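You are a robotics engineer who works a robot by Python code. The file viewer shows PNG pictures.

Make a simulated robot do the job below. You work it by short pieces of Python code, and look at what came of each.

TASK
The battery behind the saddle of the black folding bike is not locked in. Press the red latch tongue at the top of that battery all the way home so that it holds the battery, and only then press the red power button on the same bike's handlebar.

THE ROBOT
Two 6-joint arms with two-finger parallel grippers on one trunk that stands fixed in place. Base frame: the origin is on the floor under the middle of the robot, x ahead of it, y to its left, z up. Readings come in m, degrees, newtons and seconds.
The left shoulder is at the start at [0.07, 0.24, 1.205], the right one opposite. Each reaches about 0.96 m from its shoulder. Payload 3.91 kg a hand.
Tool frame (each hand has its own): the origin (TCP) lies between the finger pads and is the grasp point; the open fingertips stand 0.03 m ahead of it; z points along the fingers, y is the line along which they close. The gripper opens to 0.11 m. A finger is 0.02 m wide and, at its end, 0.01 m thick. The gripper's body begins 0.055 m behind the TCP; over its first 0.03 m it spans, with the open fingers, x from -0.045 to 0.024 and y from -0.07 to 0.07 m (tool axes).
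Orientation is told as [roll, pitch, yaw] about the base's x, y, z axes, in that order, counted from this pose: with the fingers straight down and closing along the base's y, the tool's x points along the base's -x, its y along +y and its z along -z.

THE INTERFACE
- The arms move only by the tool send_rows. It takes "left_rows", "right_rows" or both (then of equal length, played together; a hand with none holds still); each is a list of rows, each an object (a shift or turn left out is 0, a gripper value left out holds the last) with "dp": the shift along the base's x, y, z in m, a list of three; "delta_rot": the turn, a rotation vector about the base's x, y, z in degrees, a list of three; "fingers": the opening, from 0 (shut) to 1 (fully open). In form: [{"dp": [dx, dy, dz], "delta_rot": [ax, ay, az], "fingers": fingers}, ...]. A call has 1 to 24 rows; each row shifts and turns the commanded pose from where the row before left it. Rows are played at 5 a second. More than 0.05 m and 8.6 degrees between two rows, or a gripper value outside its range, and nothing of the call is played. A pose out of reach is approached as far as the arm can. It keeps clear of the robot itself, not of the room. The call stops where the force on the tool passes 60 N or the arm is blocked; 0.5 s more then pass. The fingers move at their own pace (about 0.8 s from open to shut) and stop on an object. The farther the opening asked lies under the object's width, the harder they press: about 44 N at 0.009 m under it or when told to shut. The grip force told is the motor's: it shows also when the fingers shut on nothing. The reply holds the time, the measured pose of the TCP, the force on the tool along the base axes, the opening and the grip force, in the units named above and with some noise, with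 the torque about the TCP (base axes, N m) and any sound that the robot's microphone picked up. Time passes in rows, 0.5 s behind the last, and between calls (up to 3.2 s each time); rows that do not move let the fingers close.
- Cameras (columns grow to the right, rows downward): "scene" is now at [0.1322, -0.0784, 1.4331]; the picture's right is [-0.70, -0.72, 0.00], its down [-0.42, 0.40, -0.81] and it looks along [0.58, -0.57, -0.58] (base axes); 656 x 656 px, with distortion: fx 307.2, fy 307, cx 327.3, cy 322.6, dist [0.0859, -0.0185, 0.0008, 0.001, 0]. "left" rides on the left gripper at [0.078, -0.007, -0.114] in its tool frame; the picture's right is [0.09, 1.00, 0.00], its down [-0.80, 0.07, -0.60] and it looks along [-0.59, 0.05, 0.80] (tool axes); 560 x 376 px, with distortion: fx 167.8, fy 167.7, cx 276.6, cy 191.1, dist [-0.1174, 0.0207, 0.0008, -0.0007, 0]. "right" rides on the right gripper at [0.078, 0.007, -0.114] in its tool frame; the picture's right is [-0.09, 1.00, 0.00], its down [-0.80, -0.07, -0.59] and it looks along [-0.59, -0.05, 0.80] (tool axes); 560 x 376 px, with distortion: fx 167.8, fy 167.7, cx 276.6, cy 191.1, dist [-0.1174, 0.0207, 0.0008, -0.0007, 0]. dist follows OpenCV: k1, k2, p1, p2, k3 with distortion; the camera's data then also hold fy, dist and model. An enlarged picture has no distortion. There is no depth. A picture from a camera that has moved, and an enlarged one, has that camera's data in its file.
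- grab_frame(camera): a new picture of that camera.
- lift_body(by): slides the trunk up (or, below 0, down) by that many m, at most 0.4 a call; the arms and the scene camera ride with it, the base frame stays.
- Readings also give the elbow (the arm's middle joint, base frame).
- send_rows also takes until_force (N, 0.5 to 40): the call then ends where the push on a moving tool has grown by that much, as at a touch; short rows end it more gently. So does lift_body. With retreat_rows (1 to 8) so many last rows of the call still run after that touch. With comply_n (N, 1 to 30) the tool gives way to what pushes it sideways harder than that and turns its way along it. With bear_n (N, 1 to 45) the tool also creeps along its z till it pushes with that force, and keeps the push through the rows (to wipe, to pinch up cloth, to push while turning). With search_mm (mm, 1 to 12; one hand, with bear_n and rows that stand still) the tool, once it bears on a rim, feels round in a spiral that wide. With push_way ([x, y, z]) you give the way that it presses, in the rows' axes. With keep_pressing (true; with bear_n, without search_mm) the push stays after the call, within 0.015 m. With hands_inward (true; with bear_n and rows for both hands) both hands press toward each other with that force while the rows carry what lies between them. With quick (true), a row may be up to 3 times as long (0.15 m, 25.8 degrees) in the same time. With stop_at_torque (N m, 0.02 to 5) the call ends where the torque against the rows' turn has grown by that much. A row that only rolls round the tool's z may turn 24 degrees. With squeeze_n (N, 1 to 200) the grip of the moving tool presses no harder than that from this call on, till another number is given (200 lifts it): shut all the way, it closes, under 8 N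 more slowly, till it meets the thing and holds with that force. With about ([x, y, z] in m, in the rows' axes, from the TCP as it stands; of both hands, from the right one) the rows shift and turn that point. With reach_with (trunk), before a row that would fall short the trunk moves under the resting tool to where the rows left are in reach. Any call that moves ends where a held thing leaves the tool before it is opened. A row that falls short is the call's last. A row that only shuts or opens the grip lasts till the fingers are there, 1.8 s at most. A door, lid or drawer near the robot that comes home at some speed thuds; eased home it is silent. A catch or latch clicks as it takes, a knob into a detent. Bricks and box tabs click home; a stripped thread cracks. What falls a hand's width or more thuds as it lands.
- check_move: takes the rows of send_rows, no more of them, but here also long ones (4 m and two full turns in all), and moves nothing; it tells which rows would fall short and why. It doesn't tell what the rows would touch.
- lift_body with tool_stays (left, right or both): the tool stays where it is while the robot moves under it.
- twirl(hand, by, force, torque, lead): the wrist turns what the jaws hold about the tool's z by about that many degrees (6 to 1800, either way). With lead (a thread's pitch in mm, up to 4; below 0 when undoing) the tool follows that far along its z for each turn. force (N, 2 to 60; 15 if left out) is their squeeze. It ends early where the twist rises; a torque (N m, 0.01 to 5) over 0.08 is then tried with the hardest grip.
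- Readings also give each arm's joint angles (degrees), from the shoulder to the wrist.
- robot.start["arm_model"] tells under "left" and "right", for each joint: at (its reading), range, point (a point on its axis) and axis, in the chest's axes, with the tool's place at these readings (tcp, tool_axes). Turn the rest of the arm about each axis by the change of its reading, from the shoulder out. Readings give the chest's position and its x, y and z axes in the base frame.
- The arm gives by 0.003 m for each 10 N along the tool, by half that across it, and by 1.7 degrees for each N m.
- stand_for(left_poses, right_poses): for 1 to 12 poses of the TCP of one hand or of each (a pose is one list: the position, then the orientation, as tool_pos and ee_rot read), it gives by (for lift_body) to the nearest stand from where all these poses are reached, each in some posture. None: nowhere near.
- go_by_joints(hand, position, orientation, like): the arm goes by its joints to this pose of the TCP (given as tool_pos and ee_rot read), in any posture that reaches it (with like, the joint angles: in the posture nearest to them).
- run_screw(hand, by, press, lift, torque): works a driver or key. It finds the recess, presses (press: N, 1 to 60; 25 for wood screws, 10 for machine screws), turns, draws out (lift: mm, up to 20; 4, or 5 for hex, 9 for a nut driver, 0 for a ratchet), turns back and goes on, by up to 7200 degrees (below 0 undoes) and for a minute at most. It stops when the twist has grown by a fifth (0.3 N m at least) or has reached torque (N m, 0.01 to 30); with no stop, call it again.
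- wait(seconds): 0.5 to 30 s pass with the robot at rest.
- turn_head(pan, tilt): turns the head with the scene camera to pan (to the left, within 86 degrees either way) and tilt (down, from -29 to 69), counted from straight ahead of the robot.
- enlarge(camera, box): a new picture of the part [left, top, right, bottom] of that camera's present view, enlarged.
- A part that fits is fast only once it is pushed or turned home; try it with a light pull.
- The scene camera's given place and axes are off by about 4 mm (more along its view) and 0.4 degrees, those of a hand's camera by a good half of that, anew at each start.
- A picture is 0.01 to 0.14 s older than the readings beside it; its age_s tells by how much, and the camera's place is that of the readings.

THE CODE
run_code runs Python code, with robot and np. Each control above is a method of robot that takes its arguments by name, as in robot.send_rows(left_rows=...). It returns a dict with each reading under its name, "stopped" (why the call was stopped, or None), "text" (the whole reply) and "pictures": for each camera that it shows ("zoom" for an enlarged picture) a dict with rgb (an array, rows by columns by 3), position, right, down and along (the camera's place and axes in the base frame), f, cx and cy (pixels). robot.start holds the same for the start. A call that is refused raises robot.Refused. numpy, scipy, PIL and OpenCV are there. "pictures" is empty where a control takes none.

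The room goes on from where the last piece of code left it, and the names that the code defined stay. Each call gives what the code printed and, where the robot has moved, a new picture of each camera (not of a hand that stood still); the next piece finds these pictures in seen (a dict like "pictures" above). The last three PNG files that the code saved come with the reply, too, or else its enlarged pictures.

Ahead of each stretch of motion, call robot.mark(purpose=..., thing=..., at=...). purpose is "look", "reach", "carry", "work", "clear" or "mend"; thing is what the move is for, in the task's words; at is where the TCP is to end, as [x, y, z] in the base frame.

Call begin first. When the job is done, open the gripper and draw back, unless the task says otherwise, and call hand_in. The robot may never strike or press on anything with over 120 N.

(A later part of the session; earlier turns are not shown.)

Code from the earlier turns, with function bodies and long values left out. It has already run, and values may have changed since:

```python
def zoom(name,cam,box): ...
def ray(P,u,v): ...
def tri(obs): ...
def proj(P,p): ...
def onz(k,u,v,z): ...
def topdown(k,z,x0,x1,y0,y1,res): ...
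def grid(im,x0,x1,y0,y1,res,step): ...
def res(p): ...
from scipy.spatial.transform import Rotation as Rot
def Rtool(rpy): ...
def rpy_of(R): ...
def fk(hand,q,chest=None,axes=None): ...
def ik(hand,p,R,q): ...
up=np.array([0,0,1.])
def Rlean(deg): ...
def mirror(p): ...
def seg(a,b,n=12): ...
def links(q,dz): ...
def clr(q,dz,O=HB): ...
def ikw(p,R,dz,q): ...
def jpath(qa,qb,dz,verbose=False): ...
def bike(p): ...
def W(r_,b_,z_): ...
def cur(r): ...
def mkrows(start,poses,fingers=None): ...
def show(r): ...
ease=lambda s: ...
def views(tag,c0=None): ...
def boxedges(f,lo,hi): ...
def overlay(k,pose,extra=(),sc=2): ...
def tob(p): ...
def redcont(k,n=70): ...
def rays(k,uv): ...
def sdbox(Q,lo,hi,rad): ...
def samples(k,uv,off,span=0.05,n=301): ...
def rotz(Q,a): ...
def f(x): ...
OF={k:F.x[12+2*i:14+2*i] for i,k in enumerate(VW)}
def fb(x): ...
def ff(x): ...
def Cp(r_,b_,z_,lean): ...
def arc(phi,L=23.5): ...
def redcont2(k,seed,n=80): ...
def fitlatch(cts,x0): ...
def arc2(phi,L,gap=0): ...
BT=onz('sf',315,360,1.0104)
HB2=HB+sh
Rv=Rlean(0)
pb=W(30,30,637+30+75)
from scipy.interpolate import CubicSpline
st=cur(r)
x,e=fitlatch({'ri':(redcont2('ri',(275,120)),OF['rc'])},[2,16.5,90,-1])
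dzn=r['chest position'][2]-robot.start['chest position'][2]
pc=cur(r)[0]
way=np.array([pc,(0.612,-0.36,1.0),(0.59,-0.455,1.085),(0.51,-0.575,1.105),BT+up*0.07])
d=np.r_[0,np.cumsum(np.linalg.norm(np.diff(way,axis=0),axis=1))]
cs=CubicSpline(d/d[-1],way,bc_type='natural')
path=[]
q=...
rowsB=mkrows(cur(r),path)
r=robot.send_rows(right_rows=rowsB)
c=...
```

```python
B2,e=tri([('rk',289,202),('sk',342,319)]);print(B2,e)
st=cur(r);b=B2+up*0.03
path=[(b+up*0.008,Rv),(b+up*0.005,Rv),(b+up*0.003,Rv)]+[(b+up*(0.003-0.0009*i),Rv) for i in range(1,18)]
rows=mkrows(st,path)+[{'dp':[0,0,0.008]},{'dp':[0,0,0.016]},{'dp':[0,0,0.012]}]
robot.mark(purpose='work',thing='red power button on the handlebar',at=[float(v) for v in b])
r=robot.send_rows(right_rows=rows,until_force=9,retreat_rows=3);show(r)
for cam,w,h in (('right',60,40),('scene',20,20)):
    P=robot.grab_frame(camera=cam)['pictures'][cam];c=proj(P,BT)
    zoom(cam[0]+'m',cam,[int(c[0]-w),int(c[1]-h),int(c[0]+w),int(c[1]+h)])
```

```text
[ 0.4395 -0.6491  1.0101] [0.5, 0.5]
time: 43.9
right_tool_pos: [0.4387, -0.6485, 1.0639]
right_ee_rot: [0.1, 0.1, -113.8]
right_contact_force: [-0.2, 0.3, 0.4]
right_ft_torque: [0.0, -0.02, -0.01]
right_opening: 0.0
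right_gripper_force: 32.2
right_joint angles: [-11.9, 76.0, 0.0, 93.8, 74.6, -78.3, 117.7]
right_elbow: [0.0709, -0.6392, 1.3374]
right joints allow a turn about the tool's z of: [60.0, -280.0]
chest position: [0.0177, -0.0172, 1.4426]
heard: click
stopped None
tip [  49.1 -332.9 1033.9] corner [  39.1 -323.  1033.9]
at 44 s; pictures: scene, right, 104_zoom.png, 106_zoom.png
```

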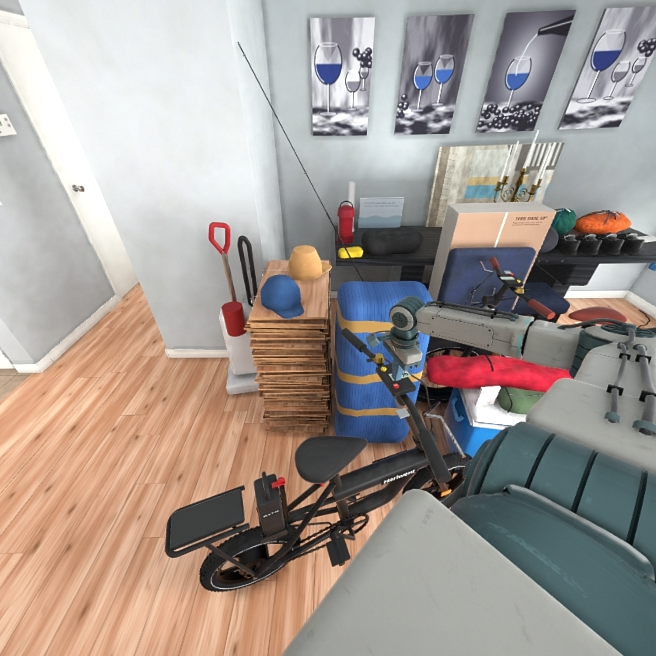

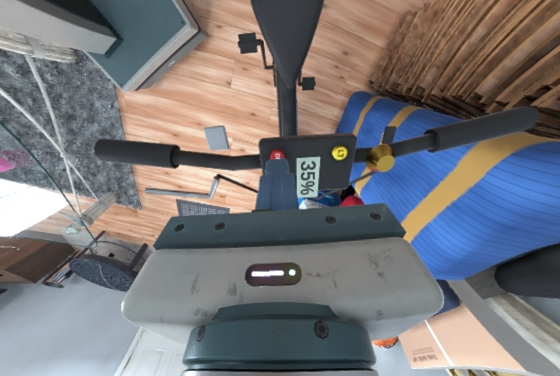

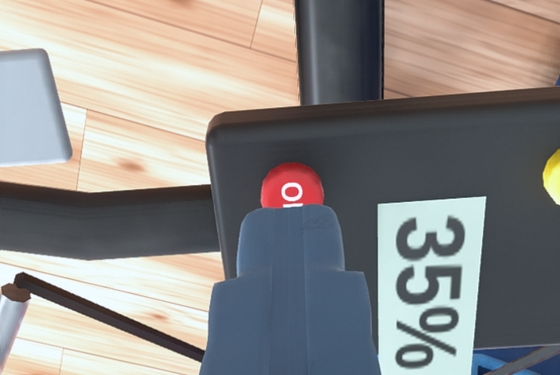

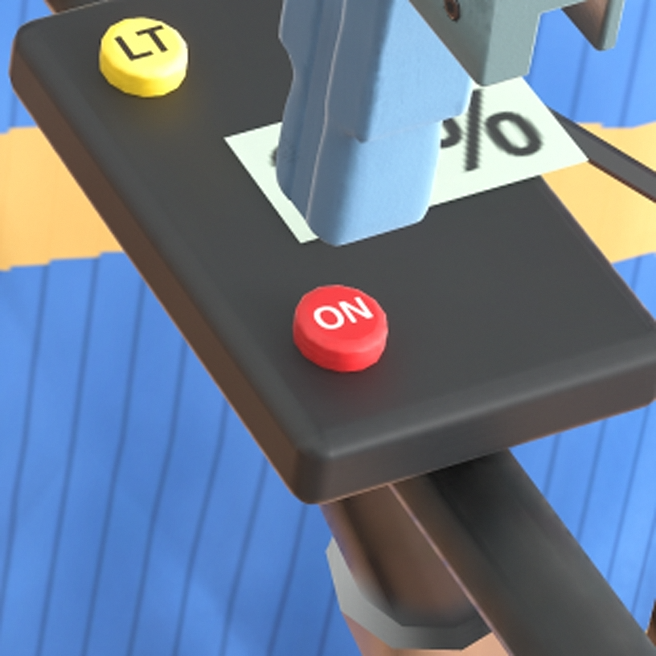

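```python
st=cur(r);pe=np.array([0.49,-0.585,1.16])
path=[(st[0]+(pe-st[0])*ease(i/8),st[1]) for i in range(1,9)]
q=np.array(r['right_joint angles']);ok=True
for p,R in path:
    q,c=ikw(p,R,dzn,q);print(np.round(q),'%.0e'%c,clr(q,dzn,HB2));ok&=c<1e-6
rows=mkrows(st,path);rows[2]['fingers']=1.0
t=robot.check_move(right_rows=rows)['text'];print(t)
if ok and 'every row' in t:
    robot.mark(purpose='clear',thing='red power button on the handlebar',at=[float(v) for v in pe])
    r=robot.send_rows(right_rows=rows);show(r)
    P=robot.grab_frame(camera='scene')['pictures']['scene']
    c=proj(P,W(5,25,650));zoom('sn','scene',[int(c[0]-30),int(c[1]-30),int(c[0]+30),int(c[1]+30)])
    c=proj(P,BT);zoom('so','scene',[int(c[0]-35),int(c[1]-35),int(c[0]+35),int(c[1]+35)])
```

```text
[-10.  74.   0.  93.  73. -81. 117.] 1e-19 [0.3679 0.2688 0.0504]
[ -8.  73.   0.  94.  73. -83. 118.] 8e-21 [0.3634 0.2797 0.0631]
[ -5.  72.   0.  96.  72. -87. 119.] 2e-18 [0.354  0.2964 0.0826]
[ -1.  70.   0.  97.  70. -92. 120.] 4e-18 [0.3393 0.3118 0.1061]
[  4.  68.   0.  98.  69. -97. 121.] 3e-19 [0.322  0.3117 0.1295]
[   8.   66.    0.   99.   67. -101.  122.] 5e-22 [0.3061 0.3024 0.1495]
[  11.   64.    0.   99.   66. -104.  122.] 1e-25 [0.2954 0.2944 0.163 ]
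[  12.   63.    0.   99.   65. -106.  123.] 3e-16 [0.2917 0.2912 0.1677]
every row is in reach
time: 46.4
right_tool_pos: [0.4899, -0.5857, 1.1606]
right_ee_rot: [0.6, 0.0, -113.5]
right_contact_force: [-0.8, -0.8, 0.1]
right_ft_torque: [0.01, 0.04, 0.02]
right_opening: 0.1096
right_gripper_force: 0.0
right_joint angles: [11.2, 64.8, 0.0, 100.6, 66.0, -104.4, 123.3]
right_elbow: [0.1239, -0.6109, 1.2738]
right joints allow a turn about the tool's z of: [50.0, -290.0]
chest position: [0.0192, -0.0159, 1.4412]
stopped None
tip [  27.  -255.  1130.6] corner [  17.1 -244.9 1130.7]
at 46 s; pictures: scene, right, 111_zoom.png, 112_zoom.png
```

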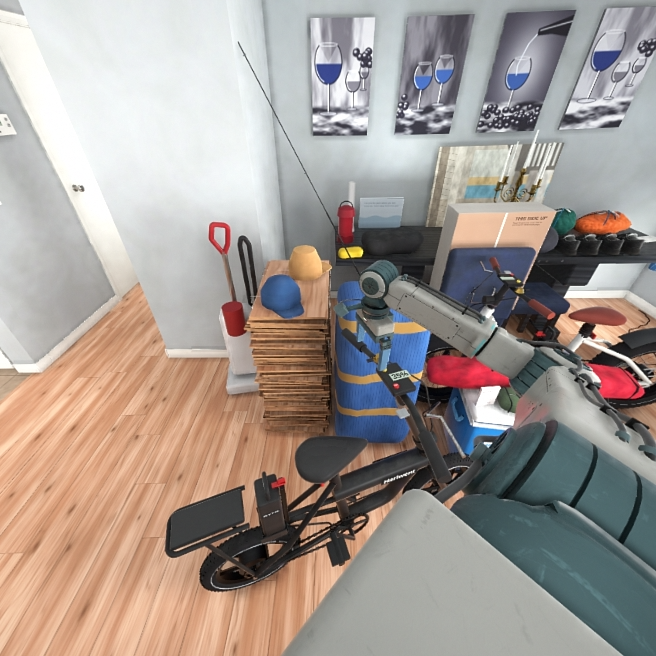

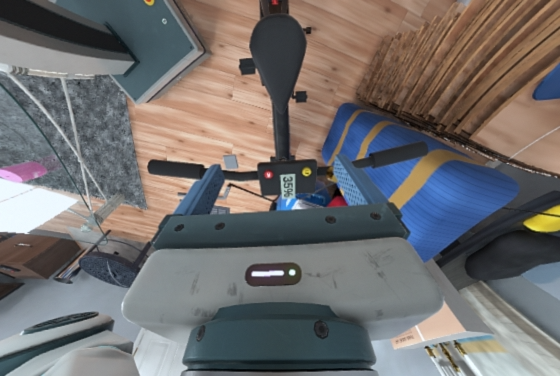

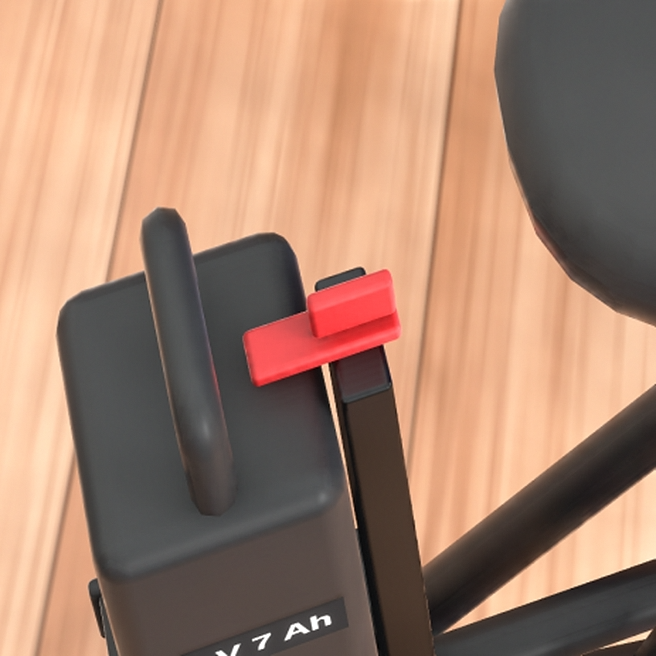

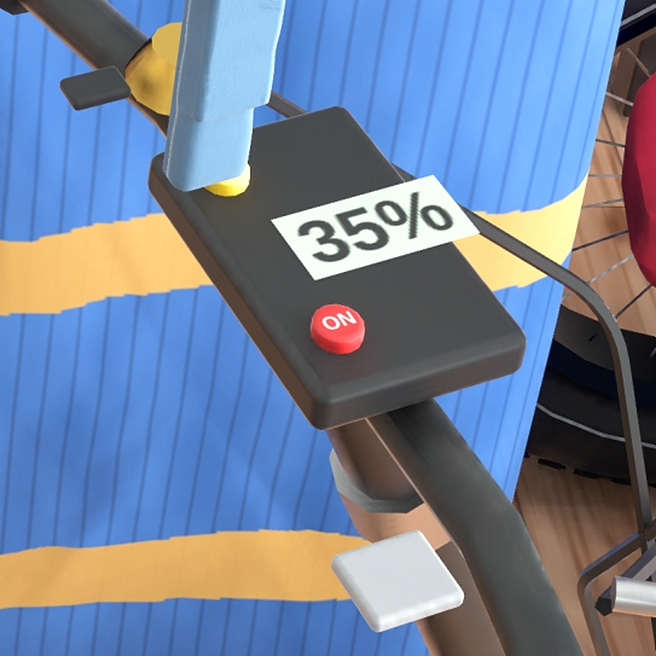

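Request:
hand_in()

```text
Handed in.
```

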